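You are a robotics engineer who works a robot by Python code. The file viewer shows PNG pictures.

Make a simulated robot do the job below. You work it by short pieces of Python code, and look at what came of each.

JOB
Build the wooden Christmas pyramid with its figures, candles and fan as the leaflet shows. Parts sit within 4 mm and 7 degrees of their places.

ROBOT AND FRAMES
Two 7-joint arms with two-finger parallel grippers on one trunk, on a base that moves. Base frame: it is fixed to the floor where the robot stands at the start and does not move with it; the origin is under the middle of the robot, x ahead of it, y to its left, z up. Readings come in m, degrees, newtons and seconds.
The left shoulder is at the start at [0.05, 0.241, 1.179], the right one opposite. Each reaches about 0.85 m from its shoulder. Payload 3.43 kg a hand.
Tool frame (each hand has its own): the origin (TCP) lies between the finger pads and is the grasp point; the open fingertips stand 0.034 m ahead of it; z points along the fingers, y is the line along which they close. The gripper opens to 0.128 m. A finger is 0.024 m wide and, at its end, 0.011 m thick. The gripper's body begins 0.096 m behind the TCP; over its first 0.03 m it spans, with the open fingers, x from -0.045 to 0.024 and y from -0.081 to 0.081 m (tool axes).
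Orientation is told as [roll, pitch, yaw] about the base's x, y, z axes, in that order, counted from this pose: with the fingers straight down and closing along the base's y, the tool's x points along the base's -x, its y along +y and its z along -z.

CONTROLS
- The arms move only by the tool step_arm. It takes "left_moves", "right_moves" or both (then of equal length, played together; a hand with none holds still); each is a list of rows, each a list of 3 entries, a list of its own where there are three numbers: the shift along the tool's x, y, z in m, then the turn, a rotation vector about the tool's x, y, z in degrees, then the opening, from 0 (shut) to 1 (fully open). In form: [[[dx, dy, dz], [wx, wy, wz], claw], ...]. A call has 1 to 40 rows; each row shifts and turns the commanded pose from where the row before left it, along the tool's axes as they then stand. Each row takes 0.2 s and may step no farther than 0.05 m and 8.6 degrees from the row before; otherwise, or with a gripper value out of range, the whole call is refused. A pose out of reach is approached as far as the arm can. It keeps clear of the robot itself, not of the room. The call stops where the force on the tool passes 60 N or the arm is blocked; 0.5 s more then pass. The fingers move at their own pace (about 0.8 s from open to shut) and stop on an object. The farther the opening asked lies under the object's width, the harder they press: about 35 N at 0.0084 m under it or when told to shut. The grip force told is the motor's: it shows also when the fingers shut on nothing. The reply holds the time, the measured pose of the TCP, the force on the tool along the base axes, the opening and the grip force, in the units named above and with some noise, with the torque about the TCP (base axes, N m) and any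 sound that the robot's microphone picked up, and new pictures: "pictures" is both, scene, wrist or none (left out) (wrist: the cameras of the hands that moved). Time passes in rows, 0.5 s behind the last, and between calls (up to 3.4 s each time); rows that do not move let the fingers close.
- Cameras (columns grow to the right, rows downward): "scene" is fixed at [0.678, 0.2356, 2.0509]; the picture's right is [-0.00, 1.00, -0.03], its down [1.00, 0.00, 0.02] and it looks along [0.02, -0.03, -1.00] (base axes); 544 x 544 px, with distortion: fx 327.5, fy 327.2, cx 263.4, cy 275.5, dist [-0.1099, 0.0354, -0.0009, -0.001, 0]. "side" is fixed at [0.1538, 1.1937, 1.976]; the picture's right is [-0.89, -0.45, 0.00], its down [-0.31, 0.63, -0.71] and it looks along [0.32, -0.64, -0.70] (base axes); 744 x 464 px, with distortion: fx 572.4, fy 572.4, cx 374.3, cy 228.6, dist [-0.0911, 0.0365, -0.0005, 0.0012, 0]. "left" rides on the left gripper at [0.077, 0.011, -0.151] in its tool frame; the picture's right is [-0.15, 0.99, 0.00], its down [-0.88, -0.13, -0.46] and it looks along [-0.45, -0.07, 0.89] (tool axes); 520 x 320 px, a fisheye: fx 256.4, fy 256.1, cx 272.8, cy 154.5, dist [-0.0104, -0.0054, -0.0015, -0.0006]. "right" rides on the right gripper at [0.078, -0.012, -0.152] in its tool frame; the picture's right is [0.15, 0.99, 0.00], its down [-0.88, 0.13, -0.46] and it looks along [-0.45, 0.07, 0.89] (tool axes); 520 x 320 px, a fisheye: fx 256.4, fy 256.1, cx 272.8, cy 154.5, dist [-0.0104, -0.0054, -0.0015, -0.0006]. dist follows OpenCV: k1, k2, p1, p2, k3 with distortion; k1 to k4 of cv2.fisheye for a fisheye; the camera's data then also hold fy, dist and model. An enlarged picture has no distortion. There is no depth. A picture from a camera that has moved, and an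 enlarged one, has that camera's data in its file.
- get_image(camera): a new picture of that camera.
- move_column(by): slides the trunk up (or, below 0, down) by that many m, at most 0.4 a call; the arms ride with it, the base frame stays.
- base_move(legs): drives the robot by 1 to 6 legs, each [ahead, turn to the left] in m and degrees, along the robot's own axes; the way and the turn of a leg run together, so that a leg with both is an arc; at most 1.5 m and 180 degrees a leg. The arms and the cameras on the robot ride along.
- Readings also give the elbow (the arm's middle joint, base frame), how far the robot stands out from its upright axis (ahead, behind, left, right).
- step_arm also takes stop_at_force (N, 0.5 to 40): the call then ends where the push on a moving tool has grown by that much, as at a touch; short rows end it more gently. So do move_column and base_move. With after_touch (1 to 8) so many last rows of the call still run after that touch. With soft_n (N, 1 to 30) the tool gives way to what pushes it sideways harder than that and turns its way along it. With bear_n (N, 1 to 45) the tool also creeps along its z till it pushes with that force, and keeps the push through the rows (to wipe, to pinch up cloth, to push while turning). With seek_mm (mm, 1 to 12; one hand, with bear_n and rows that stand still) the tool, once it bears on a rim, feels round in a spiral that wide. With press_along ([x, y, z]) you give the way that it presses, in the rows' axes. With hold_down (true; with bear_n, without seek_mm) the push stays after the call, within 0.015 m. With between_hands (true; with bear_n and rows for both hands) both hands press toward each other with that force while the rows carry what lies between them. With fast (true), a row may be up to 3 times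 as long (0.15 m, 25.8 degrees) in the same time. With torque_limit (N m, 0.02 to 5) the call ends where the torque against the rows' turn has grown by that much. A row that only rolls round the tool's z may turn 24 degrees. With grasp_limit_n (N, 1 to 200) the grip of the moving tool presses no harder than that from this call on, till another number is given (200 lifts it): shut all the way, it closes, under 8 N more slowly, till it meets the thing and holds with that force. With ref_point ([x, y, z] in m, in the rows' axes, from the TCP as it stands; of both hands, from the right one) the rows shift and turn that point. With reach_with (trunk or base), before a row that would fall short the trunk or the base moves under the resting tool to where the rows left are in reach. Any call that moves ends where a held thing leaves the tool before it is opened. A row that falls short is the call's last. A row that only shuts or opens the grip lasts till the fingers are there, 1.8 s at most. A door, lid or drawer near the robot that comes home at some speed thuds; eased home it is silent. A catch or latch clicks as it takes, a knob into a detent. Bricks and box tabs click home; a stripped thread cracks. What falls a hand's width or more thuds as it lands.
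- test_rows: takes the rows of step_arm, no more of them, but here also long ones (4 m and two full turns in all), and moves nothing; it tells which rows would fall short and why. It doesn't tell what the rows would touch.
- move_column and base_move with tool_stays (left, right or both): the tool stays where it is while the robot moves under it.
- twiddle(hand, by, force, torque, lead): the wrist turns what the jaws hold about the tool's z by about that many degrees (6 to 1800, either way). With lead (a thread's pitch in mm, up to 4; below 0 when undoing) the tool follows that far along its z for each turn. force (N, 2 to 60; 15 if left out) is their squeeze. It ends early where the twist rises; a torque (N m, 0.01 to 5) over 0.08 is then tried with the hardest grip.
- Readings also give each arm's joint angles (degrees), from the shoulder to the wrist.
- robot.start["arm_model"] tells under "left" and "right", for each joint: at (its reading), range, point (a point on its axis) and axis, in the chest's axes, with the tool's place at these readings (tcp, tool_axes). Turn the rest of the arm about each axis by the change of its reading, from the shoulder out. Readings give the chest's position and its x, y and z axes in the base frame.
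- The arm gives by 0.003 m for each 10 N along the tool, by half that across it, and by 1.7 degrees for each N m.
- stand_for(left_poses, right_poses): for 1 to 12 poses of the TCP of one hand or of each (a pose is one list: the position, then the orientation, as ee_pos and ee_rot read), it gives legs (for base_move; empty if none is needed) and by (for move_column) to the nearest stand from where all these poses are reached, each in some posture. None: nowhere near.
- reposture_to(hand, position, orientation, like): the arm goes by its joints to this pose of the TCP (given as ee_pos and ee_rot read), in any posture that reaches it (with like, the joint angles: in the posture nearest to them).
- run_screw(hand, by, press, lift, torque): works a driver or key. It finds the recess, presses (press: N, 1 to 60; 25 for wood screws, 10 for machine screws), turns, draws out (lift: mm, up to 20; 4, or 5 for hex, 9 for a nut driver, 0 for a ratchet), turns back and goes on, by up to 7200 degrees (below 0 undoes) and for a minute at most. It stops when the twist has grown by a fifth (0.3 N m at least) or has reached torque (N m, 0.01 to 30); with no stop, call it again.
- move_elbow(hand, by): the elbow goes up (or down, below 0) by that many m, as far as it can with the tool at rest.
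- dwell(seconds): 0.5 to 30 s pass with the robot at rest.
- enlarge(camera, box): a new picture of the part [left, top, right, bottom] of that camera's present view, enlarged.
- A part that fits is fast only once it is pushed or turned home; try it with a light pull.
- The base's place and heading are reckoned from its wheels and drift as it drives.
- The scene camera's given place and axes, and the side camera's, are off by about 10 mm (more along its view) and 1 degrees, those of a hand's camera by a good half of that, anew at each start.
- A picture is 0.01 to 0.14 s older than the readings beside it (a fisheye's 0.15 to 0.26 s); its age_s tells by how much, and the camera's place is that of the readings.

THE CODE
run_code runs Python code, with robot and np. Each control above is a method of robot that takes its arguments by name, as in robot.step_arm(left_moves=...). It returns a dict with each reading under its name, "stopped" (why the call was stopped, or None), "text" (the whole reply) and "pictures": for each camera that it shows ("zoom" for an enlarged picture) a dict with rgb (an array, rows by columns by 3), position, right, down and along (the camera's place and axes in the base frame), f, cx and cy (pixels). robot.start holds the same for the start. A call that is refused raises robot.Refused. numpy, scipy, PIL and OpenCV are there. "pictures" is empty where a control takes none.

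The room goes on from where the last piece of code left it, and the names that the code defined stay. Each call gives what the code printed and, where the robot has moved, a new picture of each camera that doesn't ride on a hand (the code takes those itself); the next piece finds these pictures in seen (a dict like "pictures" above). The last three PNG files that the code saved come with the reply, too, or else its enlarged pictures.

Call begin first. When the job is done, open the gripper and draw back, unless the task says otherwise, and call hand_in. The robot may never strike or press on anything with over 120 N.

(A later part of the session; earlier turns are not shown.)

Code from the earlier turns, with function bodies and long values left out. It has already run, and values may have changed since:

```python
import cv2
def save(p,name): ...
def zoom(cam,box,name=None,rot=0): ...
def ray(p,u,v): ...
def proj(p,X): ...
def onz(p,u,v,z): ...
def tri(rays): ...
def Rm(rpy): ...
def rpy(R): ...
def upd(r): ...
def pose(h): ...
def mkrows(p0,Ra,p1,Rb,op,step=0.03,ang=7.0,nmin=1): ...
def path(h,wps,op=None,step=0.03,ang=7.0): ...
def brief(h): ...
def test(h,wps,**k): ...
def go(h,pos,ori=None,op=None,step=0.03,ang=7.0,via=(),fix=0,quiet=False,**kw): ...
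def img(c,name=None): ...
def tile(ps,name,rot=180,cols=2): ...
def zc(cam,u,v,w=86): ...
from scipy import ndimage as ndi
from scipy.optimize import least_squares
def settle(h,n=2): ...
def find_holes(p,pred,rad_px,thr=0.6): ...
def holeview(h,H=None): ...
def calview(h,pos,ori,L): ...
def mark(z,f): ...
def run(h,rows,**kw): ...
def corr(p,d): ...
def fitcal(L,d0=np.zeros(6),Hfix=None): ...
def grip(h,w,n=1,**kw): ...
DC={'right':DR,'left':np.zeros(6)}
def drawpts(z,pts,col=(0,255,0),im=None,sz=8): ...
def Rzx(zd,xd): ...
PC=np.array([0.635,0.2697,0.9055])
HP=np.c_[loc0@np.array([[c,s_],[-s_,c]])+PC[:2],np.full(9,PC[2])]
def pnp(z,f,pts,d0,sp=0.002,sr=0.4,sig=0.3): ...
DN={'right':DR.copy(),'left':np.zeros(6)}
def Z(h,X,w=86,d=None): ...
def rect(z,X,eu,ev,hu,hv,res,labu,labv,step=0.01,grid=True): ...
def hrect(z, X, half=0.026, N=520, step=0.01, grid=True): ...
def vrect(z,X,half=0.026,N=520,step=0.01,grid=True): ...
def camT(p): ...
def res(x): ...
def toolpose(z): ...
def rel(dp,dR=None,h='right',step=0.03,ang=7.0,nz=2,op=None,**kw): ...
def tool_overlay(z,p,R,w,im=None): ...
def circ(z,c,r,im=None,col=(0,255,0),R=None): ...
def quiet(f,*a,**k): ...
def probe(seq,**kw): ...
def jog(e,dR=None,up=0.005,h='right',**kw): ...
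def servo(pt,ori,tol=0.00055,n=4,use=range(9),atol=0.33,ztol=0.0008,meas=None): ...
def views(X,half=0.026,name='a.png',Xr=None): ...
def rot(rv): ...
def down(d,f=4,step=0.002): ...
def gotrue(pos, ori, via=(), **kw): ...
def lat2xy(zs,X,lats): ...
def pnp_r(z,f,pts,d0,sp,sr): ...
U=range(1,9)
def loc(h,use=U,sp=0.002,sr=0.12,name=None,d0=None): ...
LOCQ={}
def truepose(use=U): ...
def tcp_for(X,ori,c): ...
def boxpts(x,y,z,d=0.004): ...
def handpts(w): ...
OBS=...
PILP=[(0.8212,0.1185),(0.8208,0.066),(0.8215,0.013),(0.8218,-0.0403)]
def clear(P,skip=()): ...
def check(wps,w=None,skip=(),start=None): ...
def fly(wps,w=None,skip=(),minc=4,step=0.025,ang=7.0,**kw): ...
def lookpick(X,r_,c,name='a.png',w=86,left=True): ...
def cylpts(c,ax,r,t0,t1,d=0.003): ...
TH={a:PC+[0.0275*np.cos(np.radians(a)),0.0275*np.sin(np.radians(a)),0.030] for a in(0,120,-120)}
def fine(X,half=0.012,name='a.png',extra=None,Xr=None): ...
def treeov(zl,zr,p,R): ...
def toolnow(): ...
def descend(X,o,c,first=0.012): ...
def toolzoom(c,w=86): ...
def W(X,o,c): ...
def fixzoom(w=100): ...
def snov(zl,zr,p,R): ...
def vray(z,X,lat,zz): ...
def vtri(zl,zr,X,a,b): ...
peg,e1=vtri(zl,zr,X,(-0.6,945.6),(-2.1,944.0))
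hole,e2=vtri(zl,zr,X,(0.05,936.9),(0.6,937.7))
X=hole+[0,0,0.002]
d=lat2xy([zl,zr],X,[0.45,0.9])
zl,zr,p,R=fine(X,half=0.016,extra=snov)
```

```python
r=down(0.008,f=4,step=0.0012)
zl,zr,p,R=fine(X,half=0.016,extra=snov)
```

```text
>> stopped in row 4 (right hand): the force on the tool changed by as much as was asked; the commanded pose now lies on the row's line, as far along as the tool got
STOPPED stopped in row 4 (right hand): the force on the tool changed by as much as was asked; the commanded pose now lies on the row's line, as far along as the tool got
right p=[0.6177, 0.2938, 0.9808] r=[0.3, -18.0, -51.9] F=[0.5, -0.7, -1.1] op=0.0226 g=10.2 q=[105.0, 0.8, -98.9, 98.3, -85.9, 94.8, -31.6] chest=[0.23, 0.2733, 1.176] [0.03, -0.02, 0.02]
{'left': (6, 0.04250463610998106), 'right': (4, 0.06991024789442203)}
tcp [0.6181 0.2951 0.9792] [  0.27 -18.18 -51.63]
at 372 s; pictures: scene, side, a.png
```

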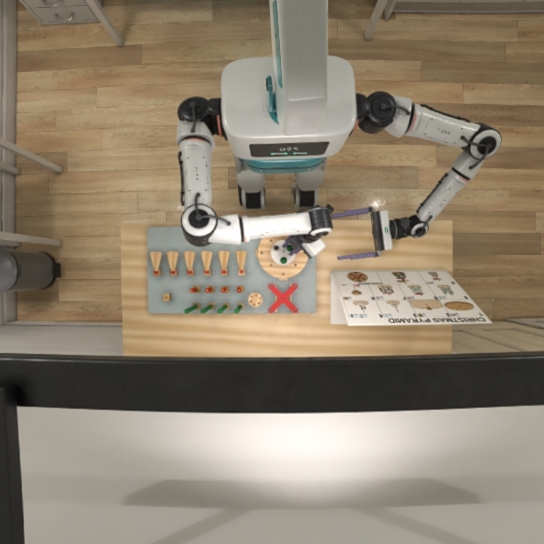

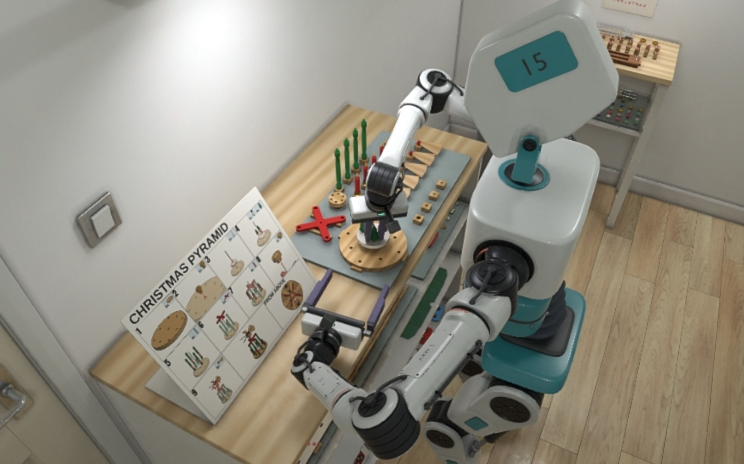

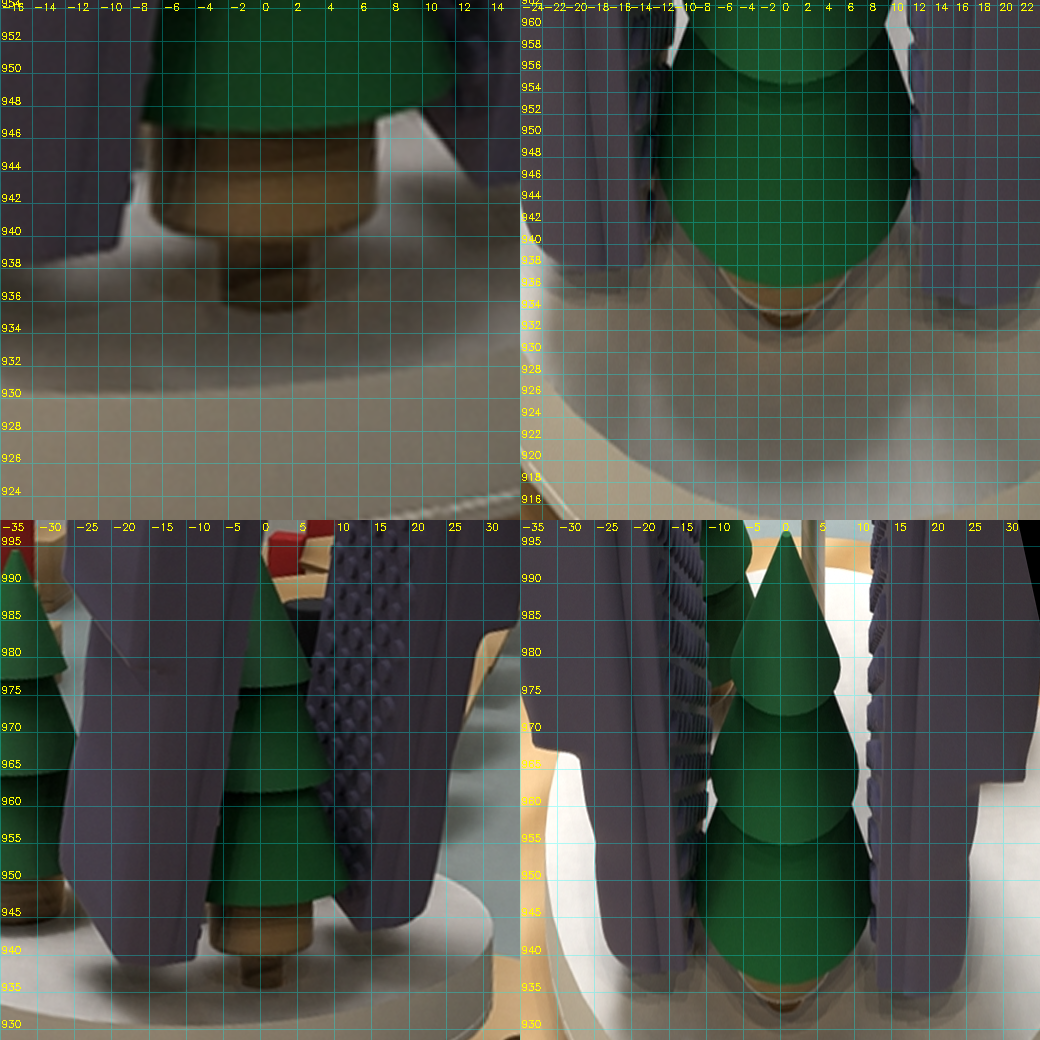

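```python
grip('right',0.0275);upd(robot.dwell(seconds=1.5));HELD=None
zl,zr,p,R=fine(X,half=0.016,extra=snov)
```

```text
{'left': (6, 0.030918859756256824), 'right': (4, 0.060341654845002035)}
tcp [0.6179 0.2951 0.9793] [  0.27 -18.12 -52.1 ]
at 374 s; pictures: scene, side, a.png
```

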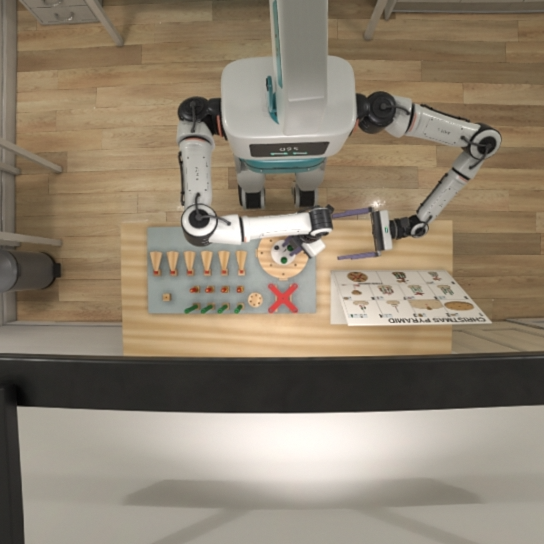

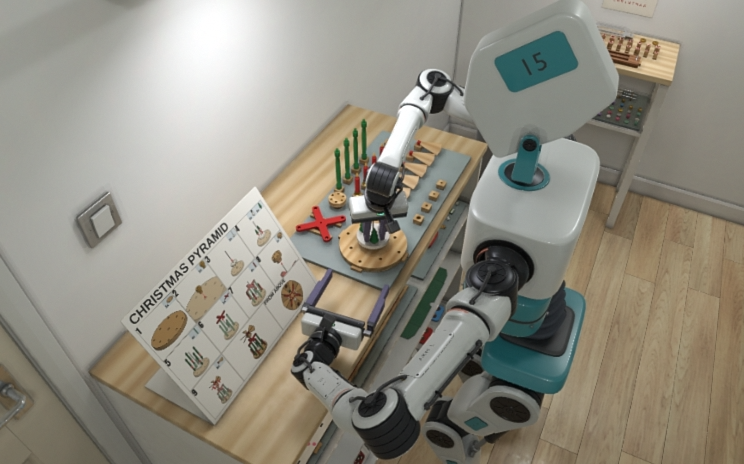

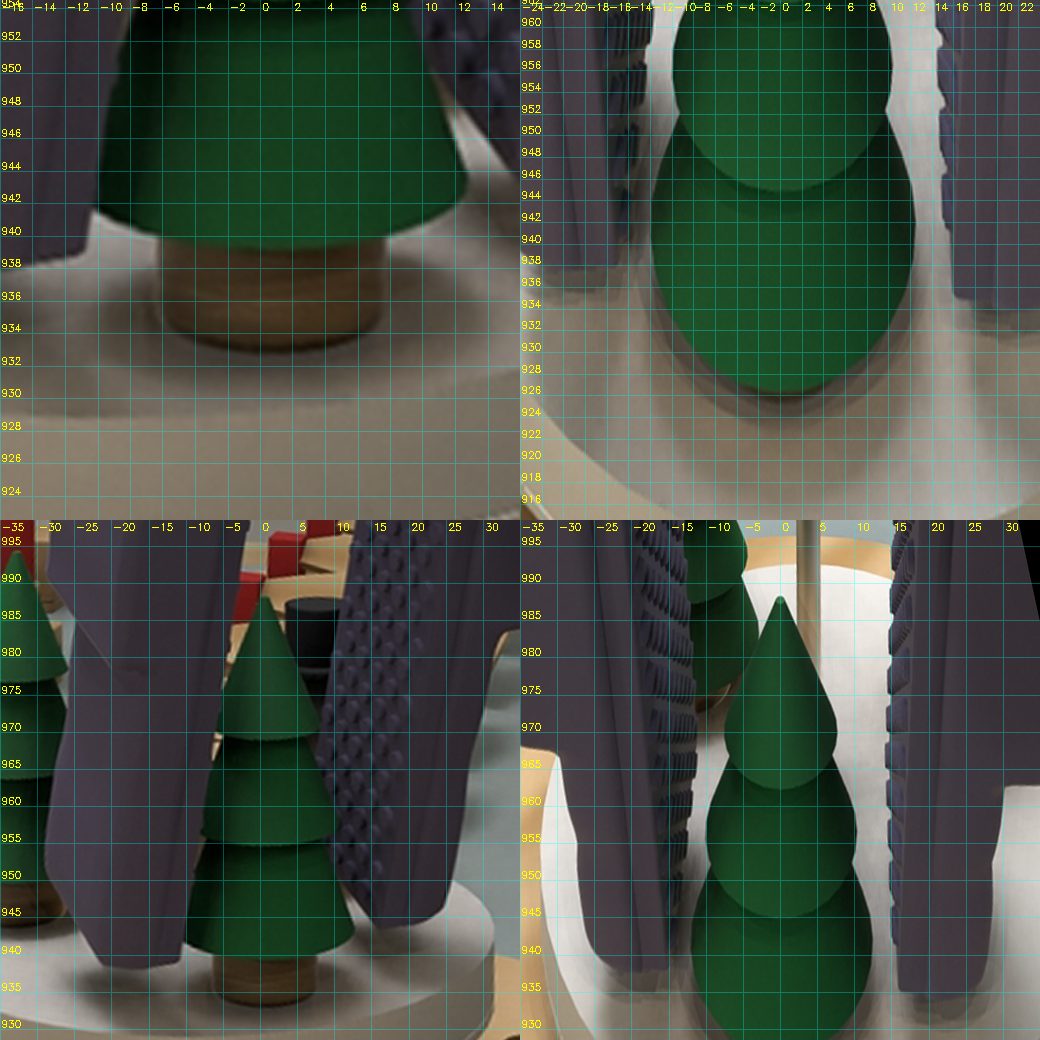

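```python
grip('right',0.033)
rel([-0.004,0.006,0.065],step=0.01,nz=1)
OBS['t2']=(TH[120][0],TH[120][1],0.012,0.9,0.989)
cP=np.array([0,0,0.013])   # middle of the top collar
PZ=1.0305
fly([((0.57,0.33,1.09),(0,-10,-30)),((0.56,0.24,1.12),(0,0,0)),((0.68,0.13,1.13),(0,0,0)),W([PILP[0][0],PILP[0][1],PZ+0.06],(0,0,0),cP)],w=0.03,skip=())
loc('right');loc('left')
X=np.array([PILP[0][0],PILP[0][1],1.037])
zr=Z('right',X);zl=Z('left',X)
zs=Z('left',[PC[0],PC[1],0.96],130)
tile([hrect(zr,X,0.02,step=0.002),vrect(zl,X,0.02,step=0.002),vrect(zs,[PC[0],PC[1],0.96],0.06)],'a.png',cols=3)
```

```text
clear [(np.float64(13.6), 'shaft'), (np.float64(49.3), 'shaft'), (np.float64(37.1), 'shaft'), (np.float64(21.7), 'p0')]
right p=[0.822, 0.1201, 1.1023] r=[-0.2, 0.2, 0.1] F=[0.0, 0.1, -0.6] op=0.0295 g=0.0 q=[107.1, 17.1, -91.3, 50.8, -79.7, 103.3, -144.3] chest=[0.2284, 0.2723, 1.1776]
loc right: n=3 rms=0.10px d=[-2.2  2.8  1.1] [-0.06  0.02 -0.08]
loc left: n=6 rms=0.03px d=[-0.3  0.2 -0.6] [-0.01 -0.01 -0.  ]
at 383 s; pictures: scene, side, a.png
```

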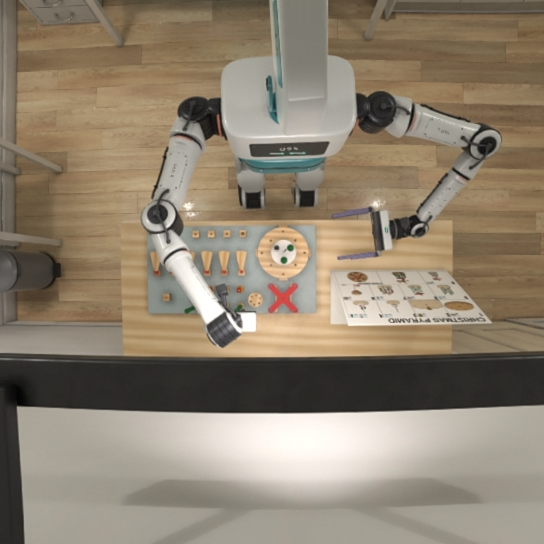

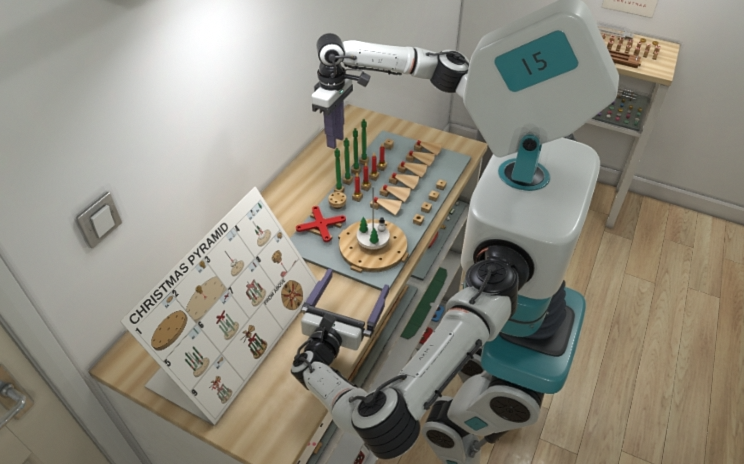

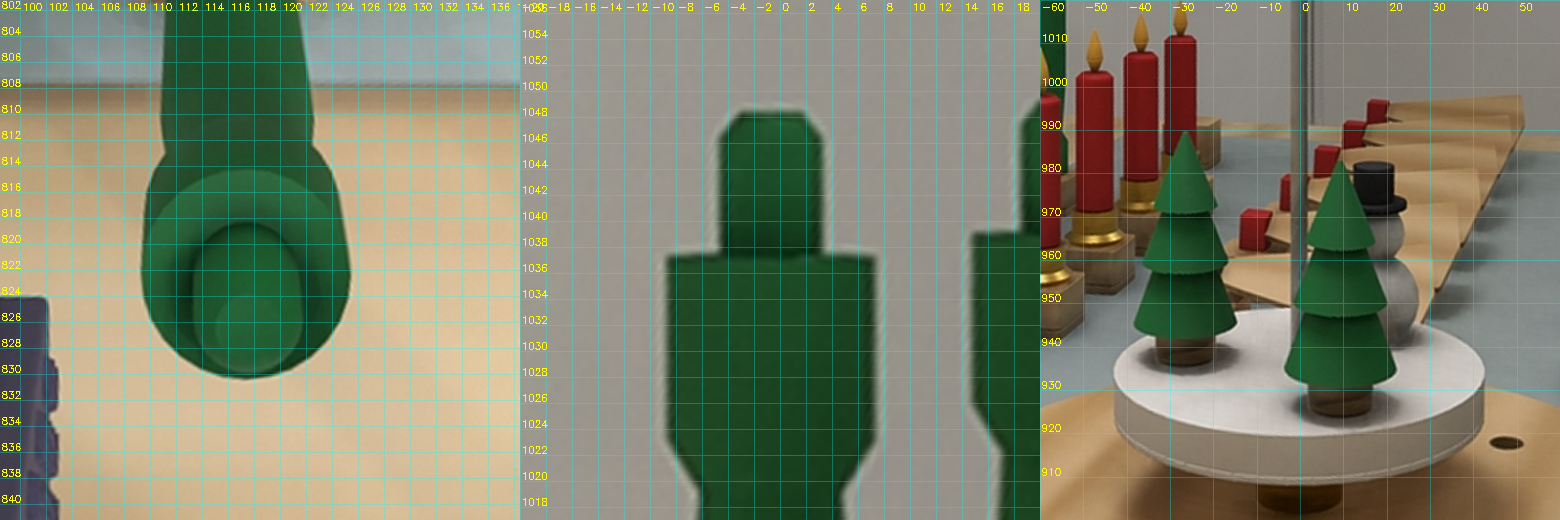

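```python
def greenmask(im):
    a=im.astype(int);return (a[...,1]>a[...,0]*1.25+4)&(a[...,1]>a[...,2]*1.15+2)
def redmask(im):
    a=im.astype(int);return (a[...,0]>a[...,1]*1.9+10)&(a[...,0]>a[...,2]*1.9+10)
def topcircle(X,r_,maskf,half=0.018):
    zr=Z('right',X);im=hrect(zr,X,half,grid=False);m=ndi.binary_opening(maskf(im),iterations=2);res=2*half/520
    lab,n=ndi.label(m);sz=ndi.sum(m,lab,range(1,n+1));m=ndi.binary_fill_holes(lab==1+np.argmax(sz))
    c=max(cv2.findContours(m.astype(np.uint8),cv2.RETR_EXTERNAL,cv2.CHAIN_APPROX_NONE)[0],key=len)[:,0].astype(float)
    vmax=c[:,1].max();c=c[c[:,1]>vmax-r_/res*1.0]
    s=least_squares(lambda q:np.hypot(c[:,0]-q[0],c[:,1]-q[1])-r_/res,[c[:,0].mean(),vmax-r_/res],loss='soft_l1')
    P=np.array([X[0]+(s.x[1]-260)*res,X[1]+(s.x[0]-260)*res,X[2]])
    cv2.circle(im,(int(s.x[0]),int(s.x[1])),int(r_/res),(255,255,0),1)
    return P,zr,im,np.abs(s.fun).mean()*res*1000
def pick_pillar(i):
    o=(0,0,0);X=np.array([PILP[i][0],PILP[i][1],1.0373])
    P,zr,im0,q=topcircle(X,0.008,greenmask);p,R=toolpose(zr);e=tcp_for([P[0],P[1],PZ],o,cP)-p;print('top',P,q,'e',e)
    assert q<0.3 and np.hypot(*e[:2])<0.008
    rel([e[0],e[1],0],Rm(o)@R.T,nz=1)
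    r=rel([0,0,e[2]],step=0.01,nz=0,stop_at_force=4);assert not r['stopped'];settle('right',3)
    for k in range(3):
        P,zr,im1,q=topcircle(X,0.008,greenmask);p,R=toolpose(zr);e=tcp_for([P[0],P[1],PZ],o,cP)-p;print('top',P,q,'e',e,rpy(R))
        assert q<0.3 and np.hypot(*e[:2])<0.005
        if abs(e[1])<0.0007 and abs(e[0])<0.0015: break
        rel([e[0],e[1],0],nz=3)
    grip('right',0.0,1,grasp_limit_n=25);settle('right',3);print(brief('right'))
    r=rel([0,0,0.018],step=0.002,nz=0,stop_at_force=8);print(brief('right'))
    if r['stopped']: raise RuntimeError('stuck')
    rel([0,0,0.035],step=0.01,nz=2)
    zl=Z('left',[X[0],X[1],1.02],150)
    tile([im0,im1,vrect(zl,[X[0],X[1],1.02],0.09)],'a.png',cols=3)
pick_pillar(0)
```

```text
top [0.822  0.1173 1.0373] 0.03209683185189825 e [-0.0029 -0.0019 -0.0585]
top [0.8224 0.1167 1.0373] 0.29600951511863466 e [ 0.0003 -0.     -0.001 ] [-0.2332 -0.0354  0.2216]
right p=[0.8182, 0.1184, 1.0438] r=[-0.2, 0.0, 0.2] F=[0.0, 0.2, -0.1] op=0.0149 g=20.8 q=[101.9, 20.8, -92.3, 58.5, -81.6, 97.7, -141.0] chest=[0.2284, 0.2722, 1.1776]
right p=[0.8202, 0.1183, 1.0626] r=[-0.2, 0.0, 0.2] F=[-0.3, -0.2, -0.4] op=0.0149 g=20.7 q=[103.4, 20.0, -91.7, 56.6, -81.1, 99.5, -141.8] chest=[0.2284, 0.2723, 1.1776]
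at 393 s; pictures: scene, side, a.png
```

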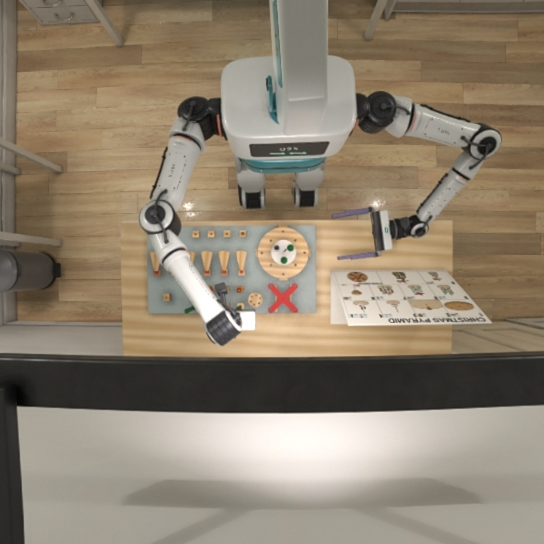

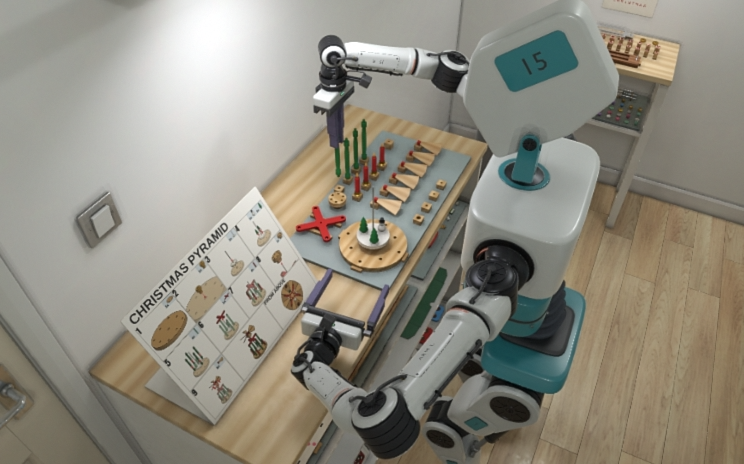

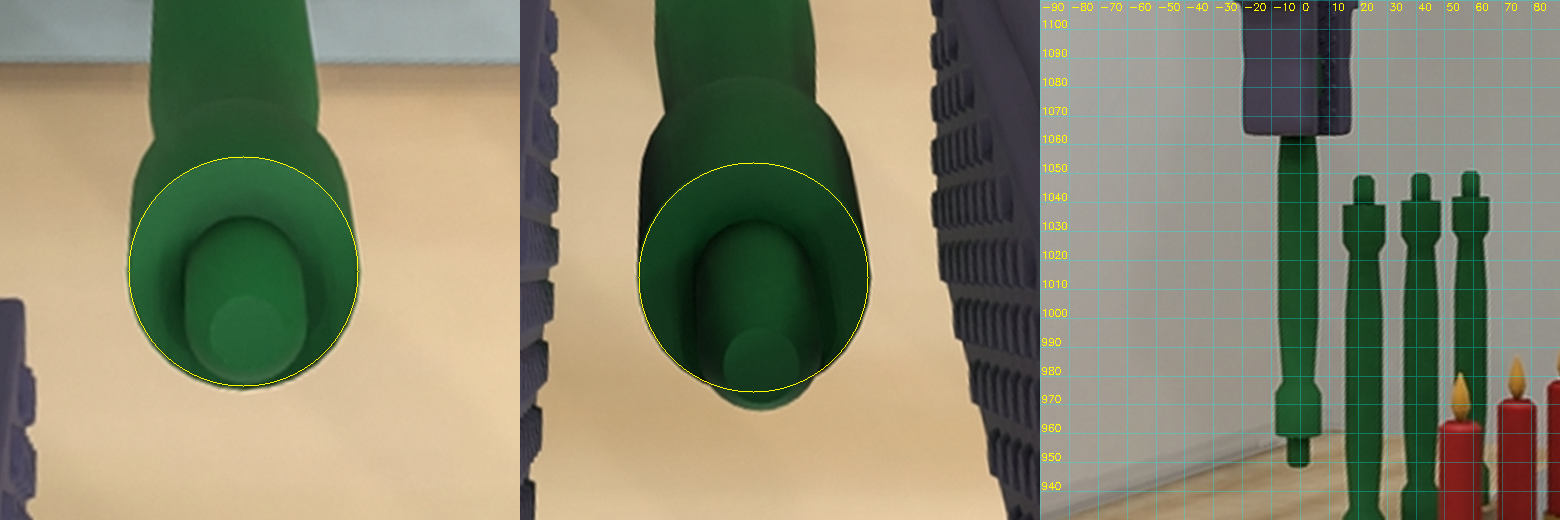

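```python
del OBS['p0']
ZT=np.array([0,0,1.])
HELD=cylpts(np.array([0,0,0.0]),ZT,0.008,-0.005,0.149)
cF=np.array([0,0,0.149])
def runcenter(im,maskf,v0,v1,half,near=0.0):
    m=maskf(im);N=im.shape[1];res=2*half/N;cs=[];ws=[]
    for v in range(int(v0),int(v1)):
        lab,n=ndi.label(ndi.binary_closing(m[v],iterations=3))
        best=None
        for k in range(1,n+1):
            ix=np.nonzero(lab==k)[0]
            if len(ix)*res<0.003: continue
            c=((ix[0]+ix[-1])/2-N/2)*res
            if best is None or abs(c-near)<abs(best[0]-near): best=(c,len(ix)*res)
        if best: cs.append(best[0]);ws.append(best[1])
    return np.median(cs),np.median(ws)
def measure_foot(maskf=greenmask,name='a.png',zl_rng=(0.0025,0.007),zr_rng=(0.013,0.019)):
    loc('right');quiet(loc,'left');p,R=toolnow();X=p+R@cF;half=0.02;res=2*half/520;Xc=X+[0,0,0.008]
    zl=Z('left',Xc);zr=Z('right',Xc)
    a=vrect(zl,Xc,half,grid=False);b=vrect(zr,Xc,half,grid=False)
    row=lambda h:260-(h-0.008)/res
    cl,wl=runcenter(a,maskf,row(zl_rng[1]),row(zl_rng[0]),half);cr,wr=runcenter(b,maskf,row(zr_rng[1]),row(zr_rng[0]),half)
    d=lat2xy([zl,zr],X,[cl,cr]);print('lat',cl*1000,wl*1000,cr*1000,wr*1000,'d',d*1000)
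    a=vrect(zl,Xc,half,step=0.002);b=vrect(zr,Xc,half,step=0.002)
    for im,c,w,rg in((a,cl,wl,zl_rng),(b,cr,wr,zr_rng)):
        for s in(-1,0,1): u=int(round(260+(c+s*w/2)/res));cv2.line(im,(u,int(row(rg[1]))),(u,int(row(rg[0]))),(255,0,255),1)
    tile([a,b],name)
    c=R.T@(X+[d[0],d[1],0]-p);print('foot in tool',c*1000);return c
fly([W([0.80,0.175,0.948],(0,0,0),cF),W([0.715,0.195,0.935],(0,0,0),cF)],step=0.015)
cFt=measure_foot()
```

```text
clear [(np.float64(28.0), 'hub'), (np.float64(22.6), 'hub')]
right p=[0.7161, 0.1953, 1.0848] r=[0.1, 0.2, 0.0] F=[0.1, 0.2, 0.9] op=0.0149 g=20.6 q=[107.3, 22.3, -88.9, 83.0, -74.5, 99.3, -116.7] chest=[0.2284, 0.2722, 1.1778]
loc right: n=6 rms=0.06px d=[-0.7  1.   0.3] [-0.06  0.02 -0.08]
lat -0.07692307692307693 7.500000000000001 -0.38461538461538464 16.230769230769234 d [-0.0632  0.3802]
foot in tool [  0.062    0.3804 149.0013]
at 396 s; pictures: scene, side, a.png
```

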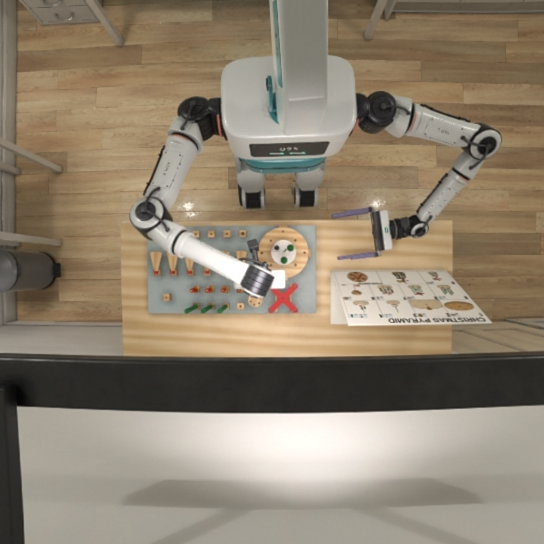

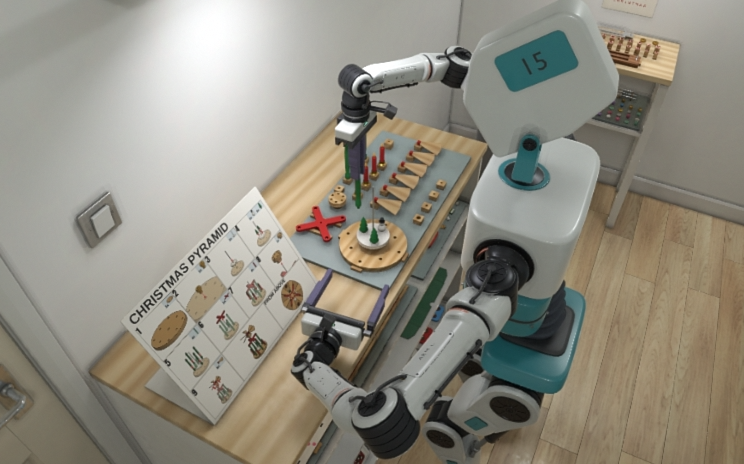

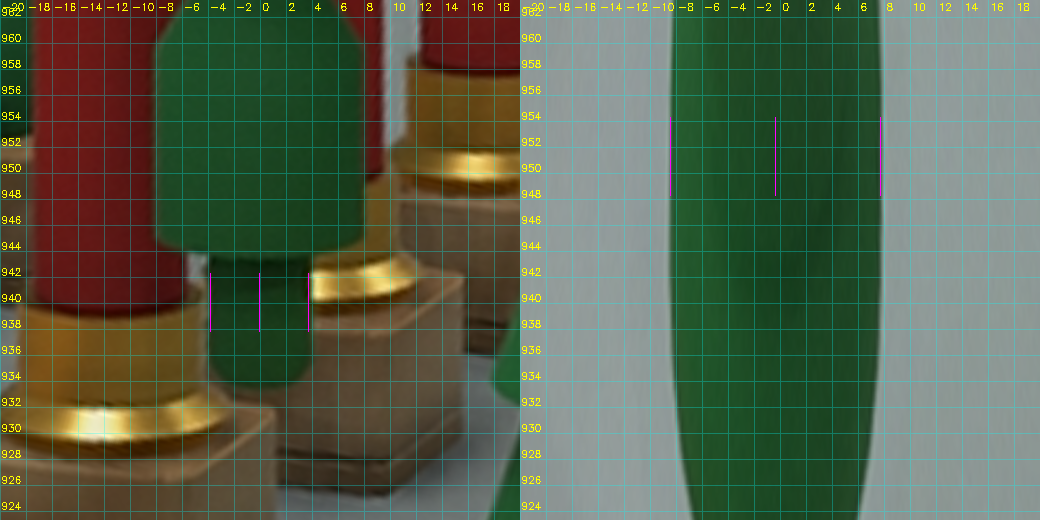

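```python
def servo_pt(c,T,tol=0.00052,n=5,ztol=0.0012,use=U):
    for i in range(n+1):
        p,R=quiet(truepose,use);e=np.array(T)-(p+R@c)
        print('  err mm',(e*1000).round(2),'rpy',rpy(R).round(2),LOCQ['right'][0],round(LOCQ['right'][1],2))
        if (np.abs(e[:2]).max()<tol and abs(e[2])<ztol) or i==n: break
        rel(np.where(np.abs(e)>[tol,tol,ztol],e,0),nz=3,step=0.005)
    return e
def insert(c,zgoal,f=5,extra=0.003):
    p,R=quiet(truepose);z0=(p+R@c)[2]
    r=down(z0-zgoal+extra,f=f,step=0.0015)
    p,R=quiet(truepose);X=p+R@c;print('tip at',X,'left to go mm',round((X[2]-zgoal)*1000,1));return X[2]-zgoal
cFt[2]=0.150
fly([W(HP[8]+[0,0,0.012],(0,0,0),cFt)],step=0.01,skip=('plate',))
servo_pt(cFt,HP[8]+[0,0,0.003])
zr=Z('right',HP[8]+[0,0,0.005]);a=hrect(zr,HP[8],0.02,step=0.002)
g=insert(cFt,0.9055-0.011)
zl=Z('left',HP[8]+[0,0,0.03]);tile([a,zl],'a.png',rot=0)
```

```text
clear [(np.float64(10.1), 'disc')]
right p=[0.6785, 0.2258, 1.0676] r=[0.0, 0.0, 0.2] F=[0.8, -1.2, -0.9] op=0.0149 g=20.4 q=[106.5, 20.6, -88.8, 90.9, -74.4, 96.7, -107.5] chest=[0.2284, 0.2721, 1.1778]
  err mm [-1.63 -0.09 -8.55] rpy [-0.09 -0.04  0.23] 7 0.13
  err mm [-0.39 -0.11  0.27] rpy [-0.06 -0.1   0.18] 7 0.09
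   >> stopped in row 12 (right hand): the force on the tool changed by as much as was asked; the commanded pose now lies on the row's line, as far along as the tool got
STOPPED stopped in row 12 (right hand): the force on the tool changed by as much as was asked; the commanded pose now lies on the row's line, as far along as the tool got
right p=[0.6761, 0.2259, 1.0441] r=[-0.1, -0.1, 0.1] F=[0.3, -1.1, 0.0] op=0.0149 g=20.5 q=[105.4, 21.1, -91.0, 93.0, -75.6, 93.8, -106.6] chest=[0.2284, 0.2722, 1.1773] [-0.06, -0.04, 0.02]
tip at [0.6776 0.2269 0.8944] left to go mm -0.1
at 403 s; pictures: scene, side, a.png
```

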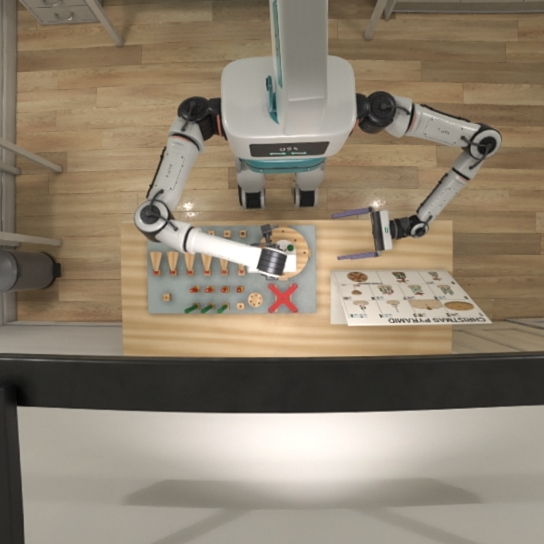

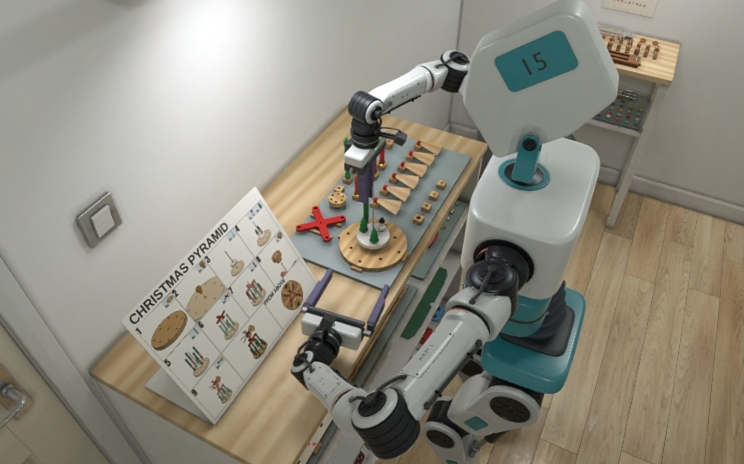

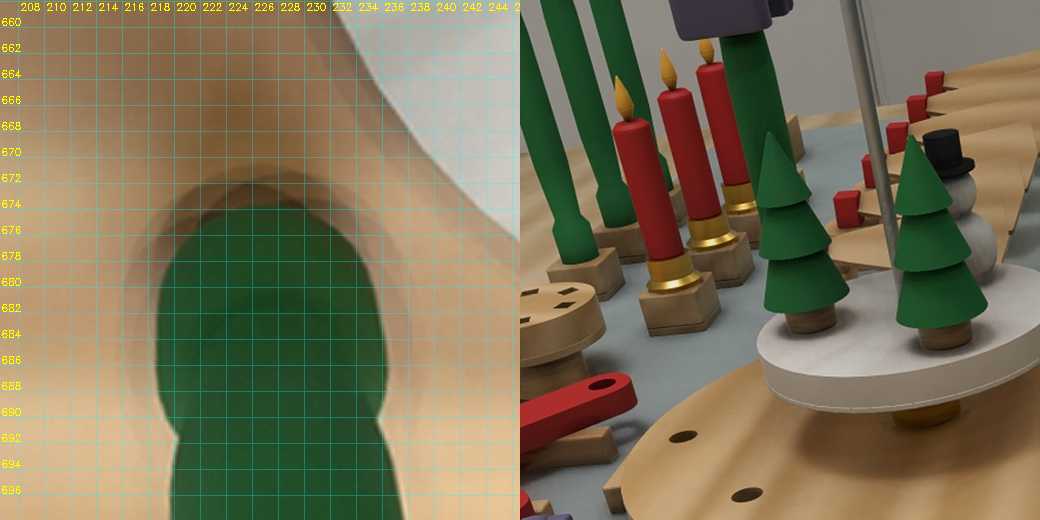

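```python
def release_up(w=0.03,h=0.06):
    global HELD
    grip('right',w);HELD=None;rel([0,0,h],step=0.012,nz=1)
release_up()
OBS['P8']=(HP[8][0],HP[8][1],0.008,0.9,1.049);U=[1,2,3,4,5,6,7]
def loc_default(): pass
loc.__defaults__=(U,0.002,0.12,None,None);truepose.__defaults__=(U,);servo_pt.__defaults__=(0.00052,5,0.0012,U)
fly([W([PILP[1][0],PILP[1][1],PZ+0.06],(0,0,0),cP)],w=0.03)
DN['right']=DC['right'].copy();DN['right'][:3]+=[-0.003,0.0028,0.001]
pick_pillar(1)
del OBS['p1'];HELD=cylpts(np.array([0,0,0.0]),ZT,0.008,-0.005,0.149)
fly([W([0.82,0.14,0.948],(0,0,0),cF),W([0.79,0.18,0.948],(0,0,0),cF),W([0.72,0.19,0.935],(0,0,0),cF)],step=0.015)
cFt=measure_foot(name='b.png')
```

```text
clear [(np.float64(20.0), 'p1')]
right p=[0.8187, 0.0669, 1.1045] r=[0.1, 0.3, -0.5] F=[-0.3, -0.7, -1.5] op=0.0299 g=0.3 q=[106.9, 24.4, -90.2, 54.1, -81.2, 104.5, -147.6] chest=[0.2284, 0.2722, 1.1773]
top [0.8222 0.0641 1.0373] 0.035687093547719526 e [-0.0015  0.0005 -0.0602]
top [0.8234 0.0634 1.0373] 0.2712350292836517 e [ 0.0004  0.0001 -0.0018] [0.0729 0.1059 0.0711]
right p=[0.8194, 0.0655, 1.0425] r=[0.1, 0.2, 0.2] F=[-0.9, -0.2, -0.7] op=0.0147 g=21.0 q=[101.9, 27.5, -92.5, 60.8, -82.1, 97.8, -145.4] chest=[0.2289, 0.2726, 1.1784]
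right p=[0.8192, 0.0677, 1.0617] r=[0.1, 0.2, 0.2] F=[-0.5, 0.0, 0.1] op=0.0147 g=21.1 q=[103.5, 26.6, -92.0, 59.1, -81.5, 99.7, -146.0] chest=[0.2289, 0.2726, 1.1784]
clear [(np.float64(28.5), 'hub'), (np.float64(28.0), 'hub'), (np.float64(23.3), 'hub')]
right p=[0.7217, 0.1904, 1.0822] r=[0.1, -0.2, 0.1] F=[0.3, 0.5, 0.3] op=0.0147 g=20.4 q=[107.2, 22.6, -89.1, 82.5, -75.3, 99.2, -117.8] chest=[0.2286, 0.2727, 1.1771]
loc right: n=5 rms=0.06px d=[-0.4  0.9  0. ] [-0.04  0.07 -0.13]
lat 0.3076923076923077 7.461538461538463 -0.3076923076923077 16.384615384615387 d [-0.4371  0.269 ]
foot in tool [  0.4359   0.2708 148.9973]
at 423 s; pictures: scene, side, a.png, b.png
```

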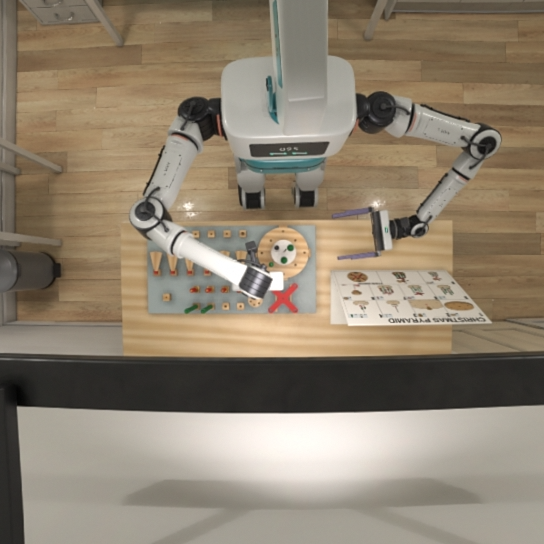

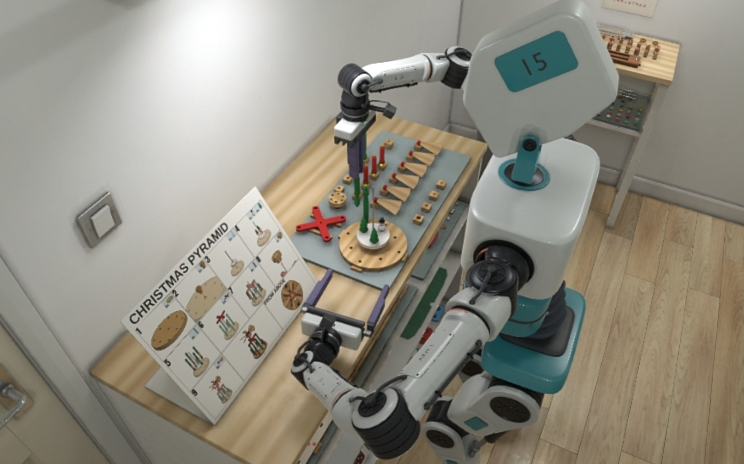

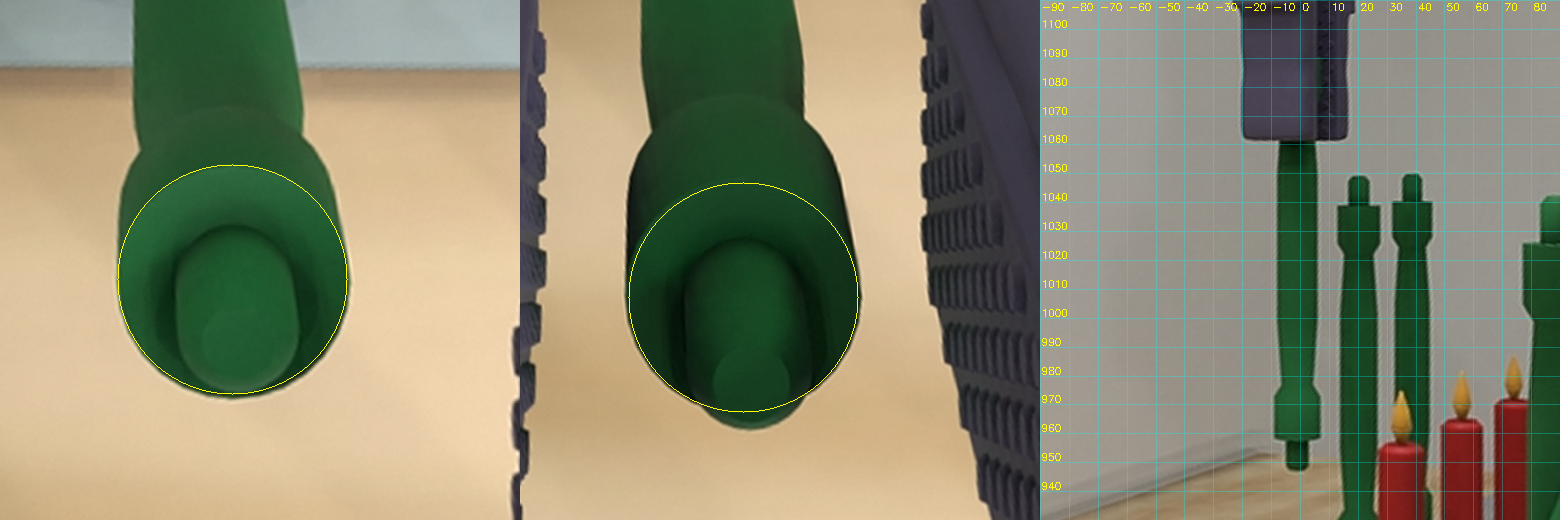

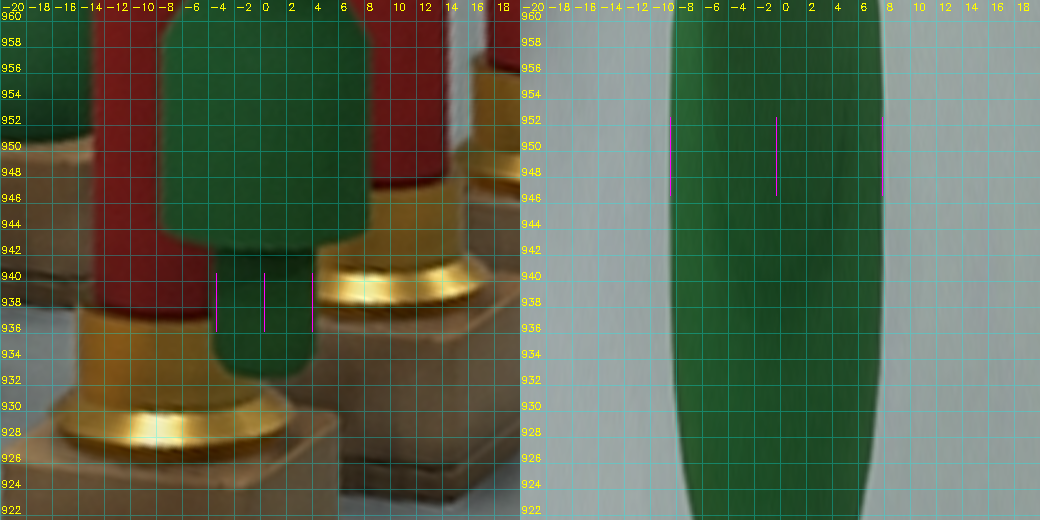

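```python
cFt[2]=0.1495
fly([W([0.68,0.172,0.945],(0,0,0),cFt),W([0.60,0.185,0.94],(0,0,0),cFt),W(HP[6]+[0,0,0.012],(0,0,0),cFt)],step=0.015,skip=('plate',))
servo_pt(cFt,HP[6]+[0,0,0.003])
zl=Z('left',HP[6]+[0,0,0.005]);a=vrect(zl,HP[6]+[0,0,0.005],0.02,step=0.002)
g=insert(cFt,0.9055-0.011)
zl=Z('left',HP[6]+[0,0,0.005]);tile([a,vrect(zl,HP[6]+[0,0,0.005],0.02,step=0.002)],'a.png',rot=0)
```

```text
clear [(np.float64(21.6), 'P8'), (np.float64(26.6), 'bb0'), (np.float64(9.7), 'disc')]
right p=[0.5908, 0.2284, 1.0668] r=[-0.3, 0.0, 0.1] F=[-0.8, 0.1, -0.4] op=0.0147 g=21.1 q=[108.6, 23.8, -86.5, 109.3, -70.2, 94.9, -92.1] chest=[0.2292, 0.2728, 1.1786]
  err mm [ 1.16 -0.98 -9.71] rpy [-0.45 -0.05  0.26] 3 0.06
  err mm [-0.69  1.12 -0.01] rpy [-0.31 -0.02  0.21] 3 0.08
  err mm [-0.65  0.03  0.09] rpy [-0.21  0.06  0.22] 3 0.09
  err mm [-0.66  0.07  0.09] rpy [-0.21  0.06  0.22] 3 0.09
  err mm [ 0.37  0.06 -0.29] rpy [-0.31  0.01  0.22] 3 0.08
   >> stopped in row 12 (right hand): the force on the tool changed by as much as was asked; the commanded pose now lies on the row's line, as far along as the tool got
STOPPED stopped in row 12 (right hand): the force on the tool changed by as much as was asked; the commanded pose now lies on the row's line, as far along as the tool got
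right p=[0.5922, 0.2263, 1.0429] r=[-0.3, 0.0, 0.1] F=[0.4, 1.0, 0.5] op=0.0147 g=20.4 q=[107.0, 24.3, -89.1, 111.1, -72.7, 92.1, -91.8] chest=[0.2286, 0.2728, 1.1794] [0.01, 0.02, -0.01]
tip at [0.5915 0.2264 0.8942] left to go mm -0.3
at 435 s; pictures: scene, side, a.png
```

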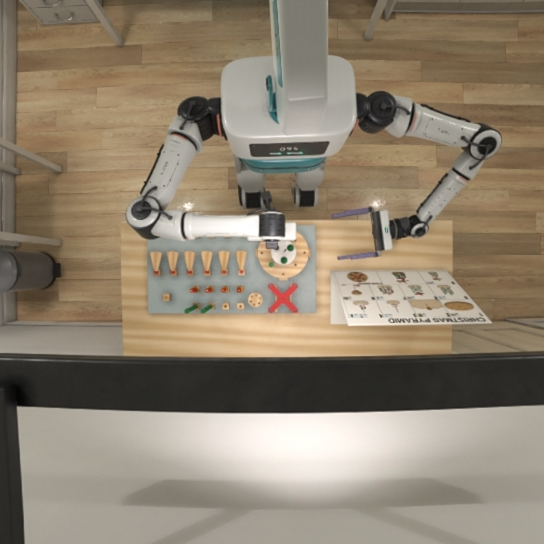

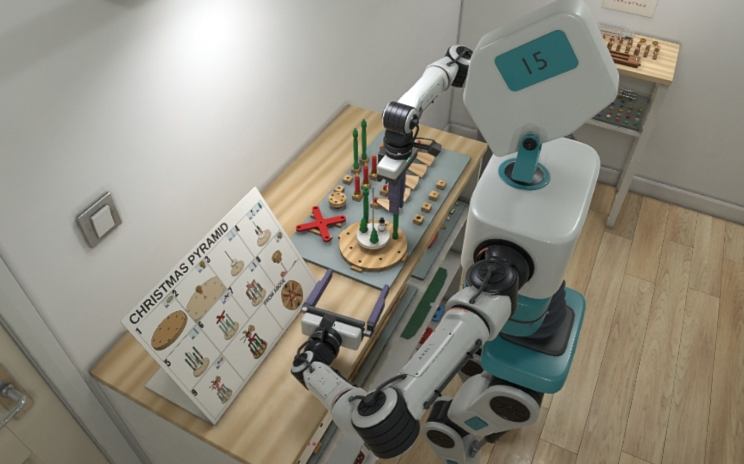

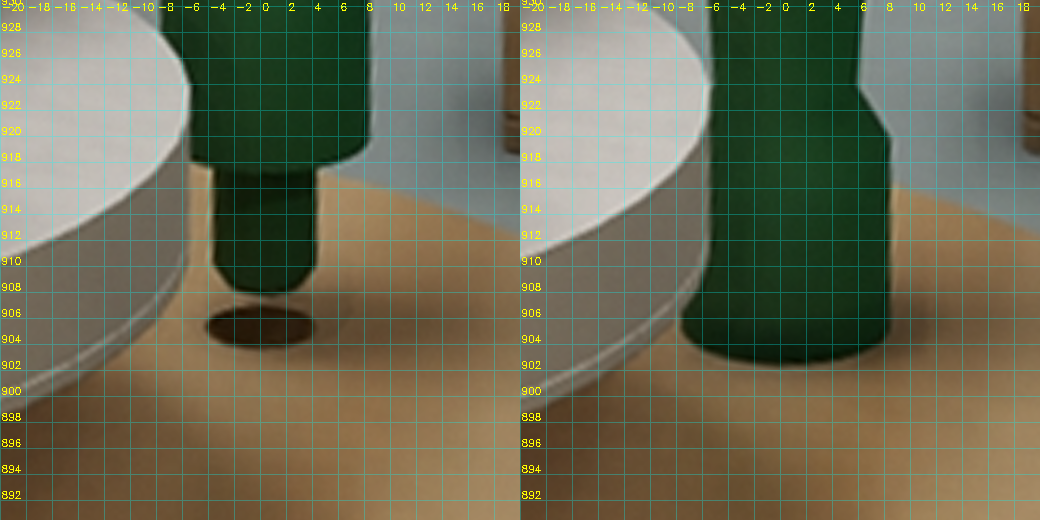

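```python
def setU(u):
    global U
    U=list(u);loc.__defaults__=(U,0.002,0.12,None,None);truepose.__defaults__=(U,);servo_pt.__defaults__=(0.00052,5,0.0012,U)
release_up()
OBS['P6']=(HP[6][0],HP[6][1],0.008,0.9,1.049);setU([1,2,3,4,5,7])
fly([((0.68,0.12,1.11),(0,0,0)),W([PILP[2][0],PILP[2][1],PZ+0.06],(0,0,0),cP)],w=0.03)
DN['right']=DC['right'].copy();DN['right'][:3]+=[-0.0035,0.0028,0.001]
pick_pillar(2)
del OBS['p2'];HELD=cylpts(np.array([0,0,0.0]),ZT,0.008,-0.005,0.149)
fly([W([0.82,0.14,0.948],(0,0,0),cF),W([0.79,0.18,0.948],(0,0,0),cF),W([0.72,0.19,0.935],(0,0,0),cF)],step=0.015)
cFt=measure_foot(name='b.png')
```

```text
clear [(np.float64(20.3), 'P6'), (np.float64(20.4), 'p2')]
right p=[0.8208, 0.012, 1.1021] r=[-0.1, -0.1, -0.3] F=[0.5, -0.6, 0.4] op=0.0297 g=0.1 q=[106.0, 30.1, -88.8, 54.7, -83.8, 105.4, -153.0] chest=[0.2286, 0.2728, 1.1793]
top [0.8216 0.0118 1.0373] 0.03541200702552776 e [-0.0029  0.0023 -0.059 ]
top [0.822  0.0113 1.0373] 0.3326247919374909 e [-0.0001 -0.0002  0.0003] [ 0.112  -0.1143  0.1394]
Traceback (most recent call last):
  File "code84", line 9, in <module>
    pick_pillar(2)
    ~~~~~~~~~~~^^^
  File "code79", line 23, in pick_pillar
    assert q<0.3 and np.hypot(*e[:2])<0.005
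           ^^^^^^^^^^^^^^^^^^^^^^^^^^^^^^^^
AssertionError
at 445 s; pictures: scene, side, 1146_zoom.png, 1151_zoom.png
```

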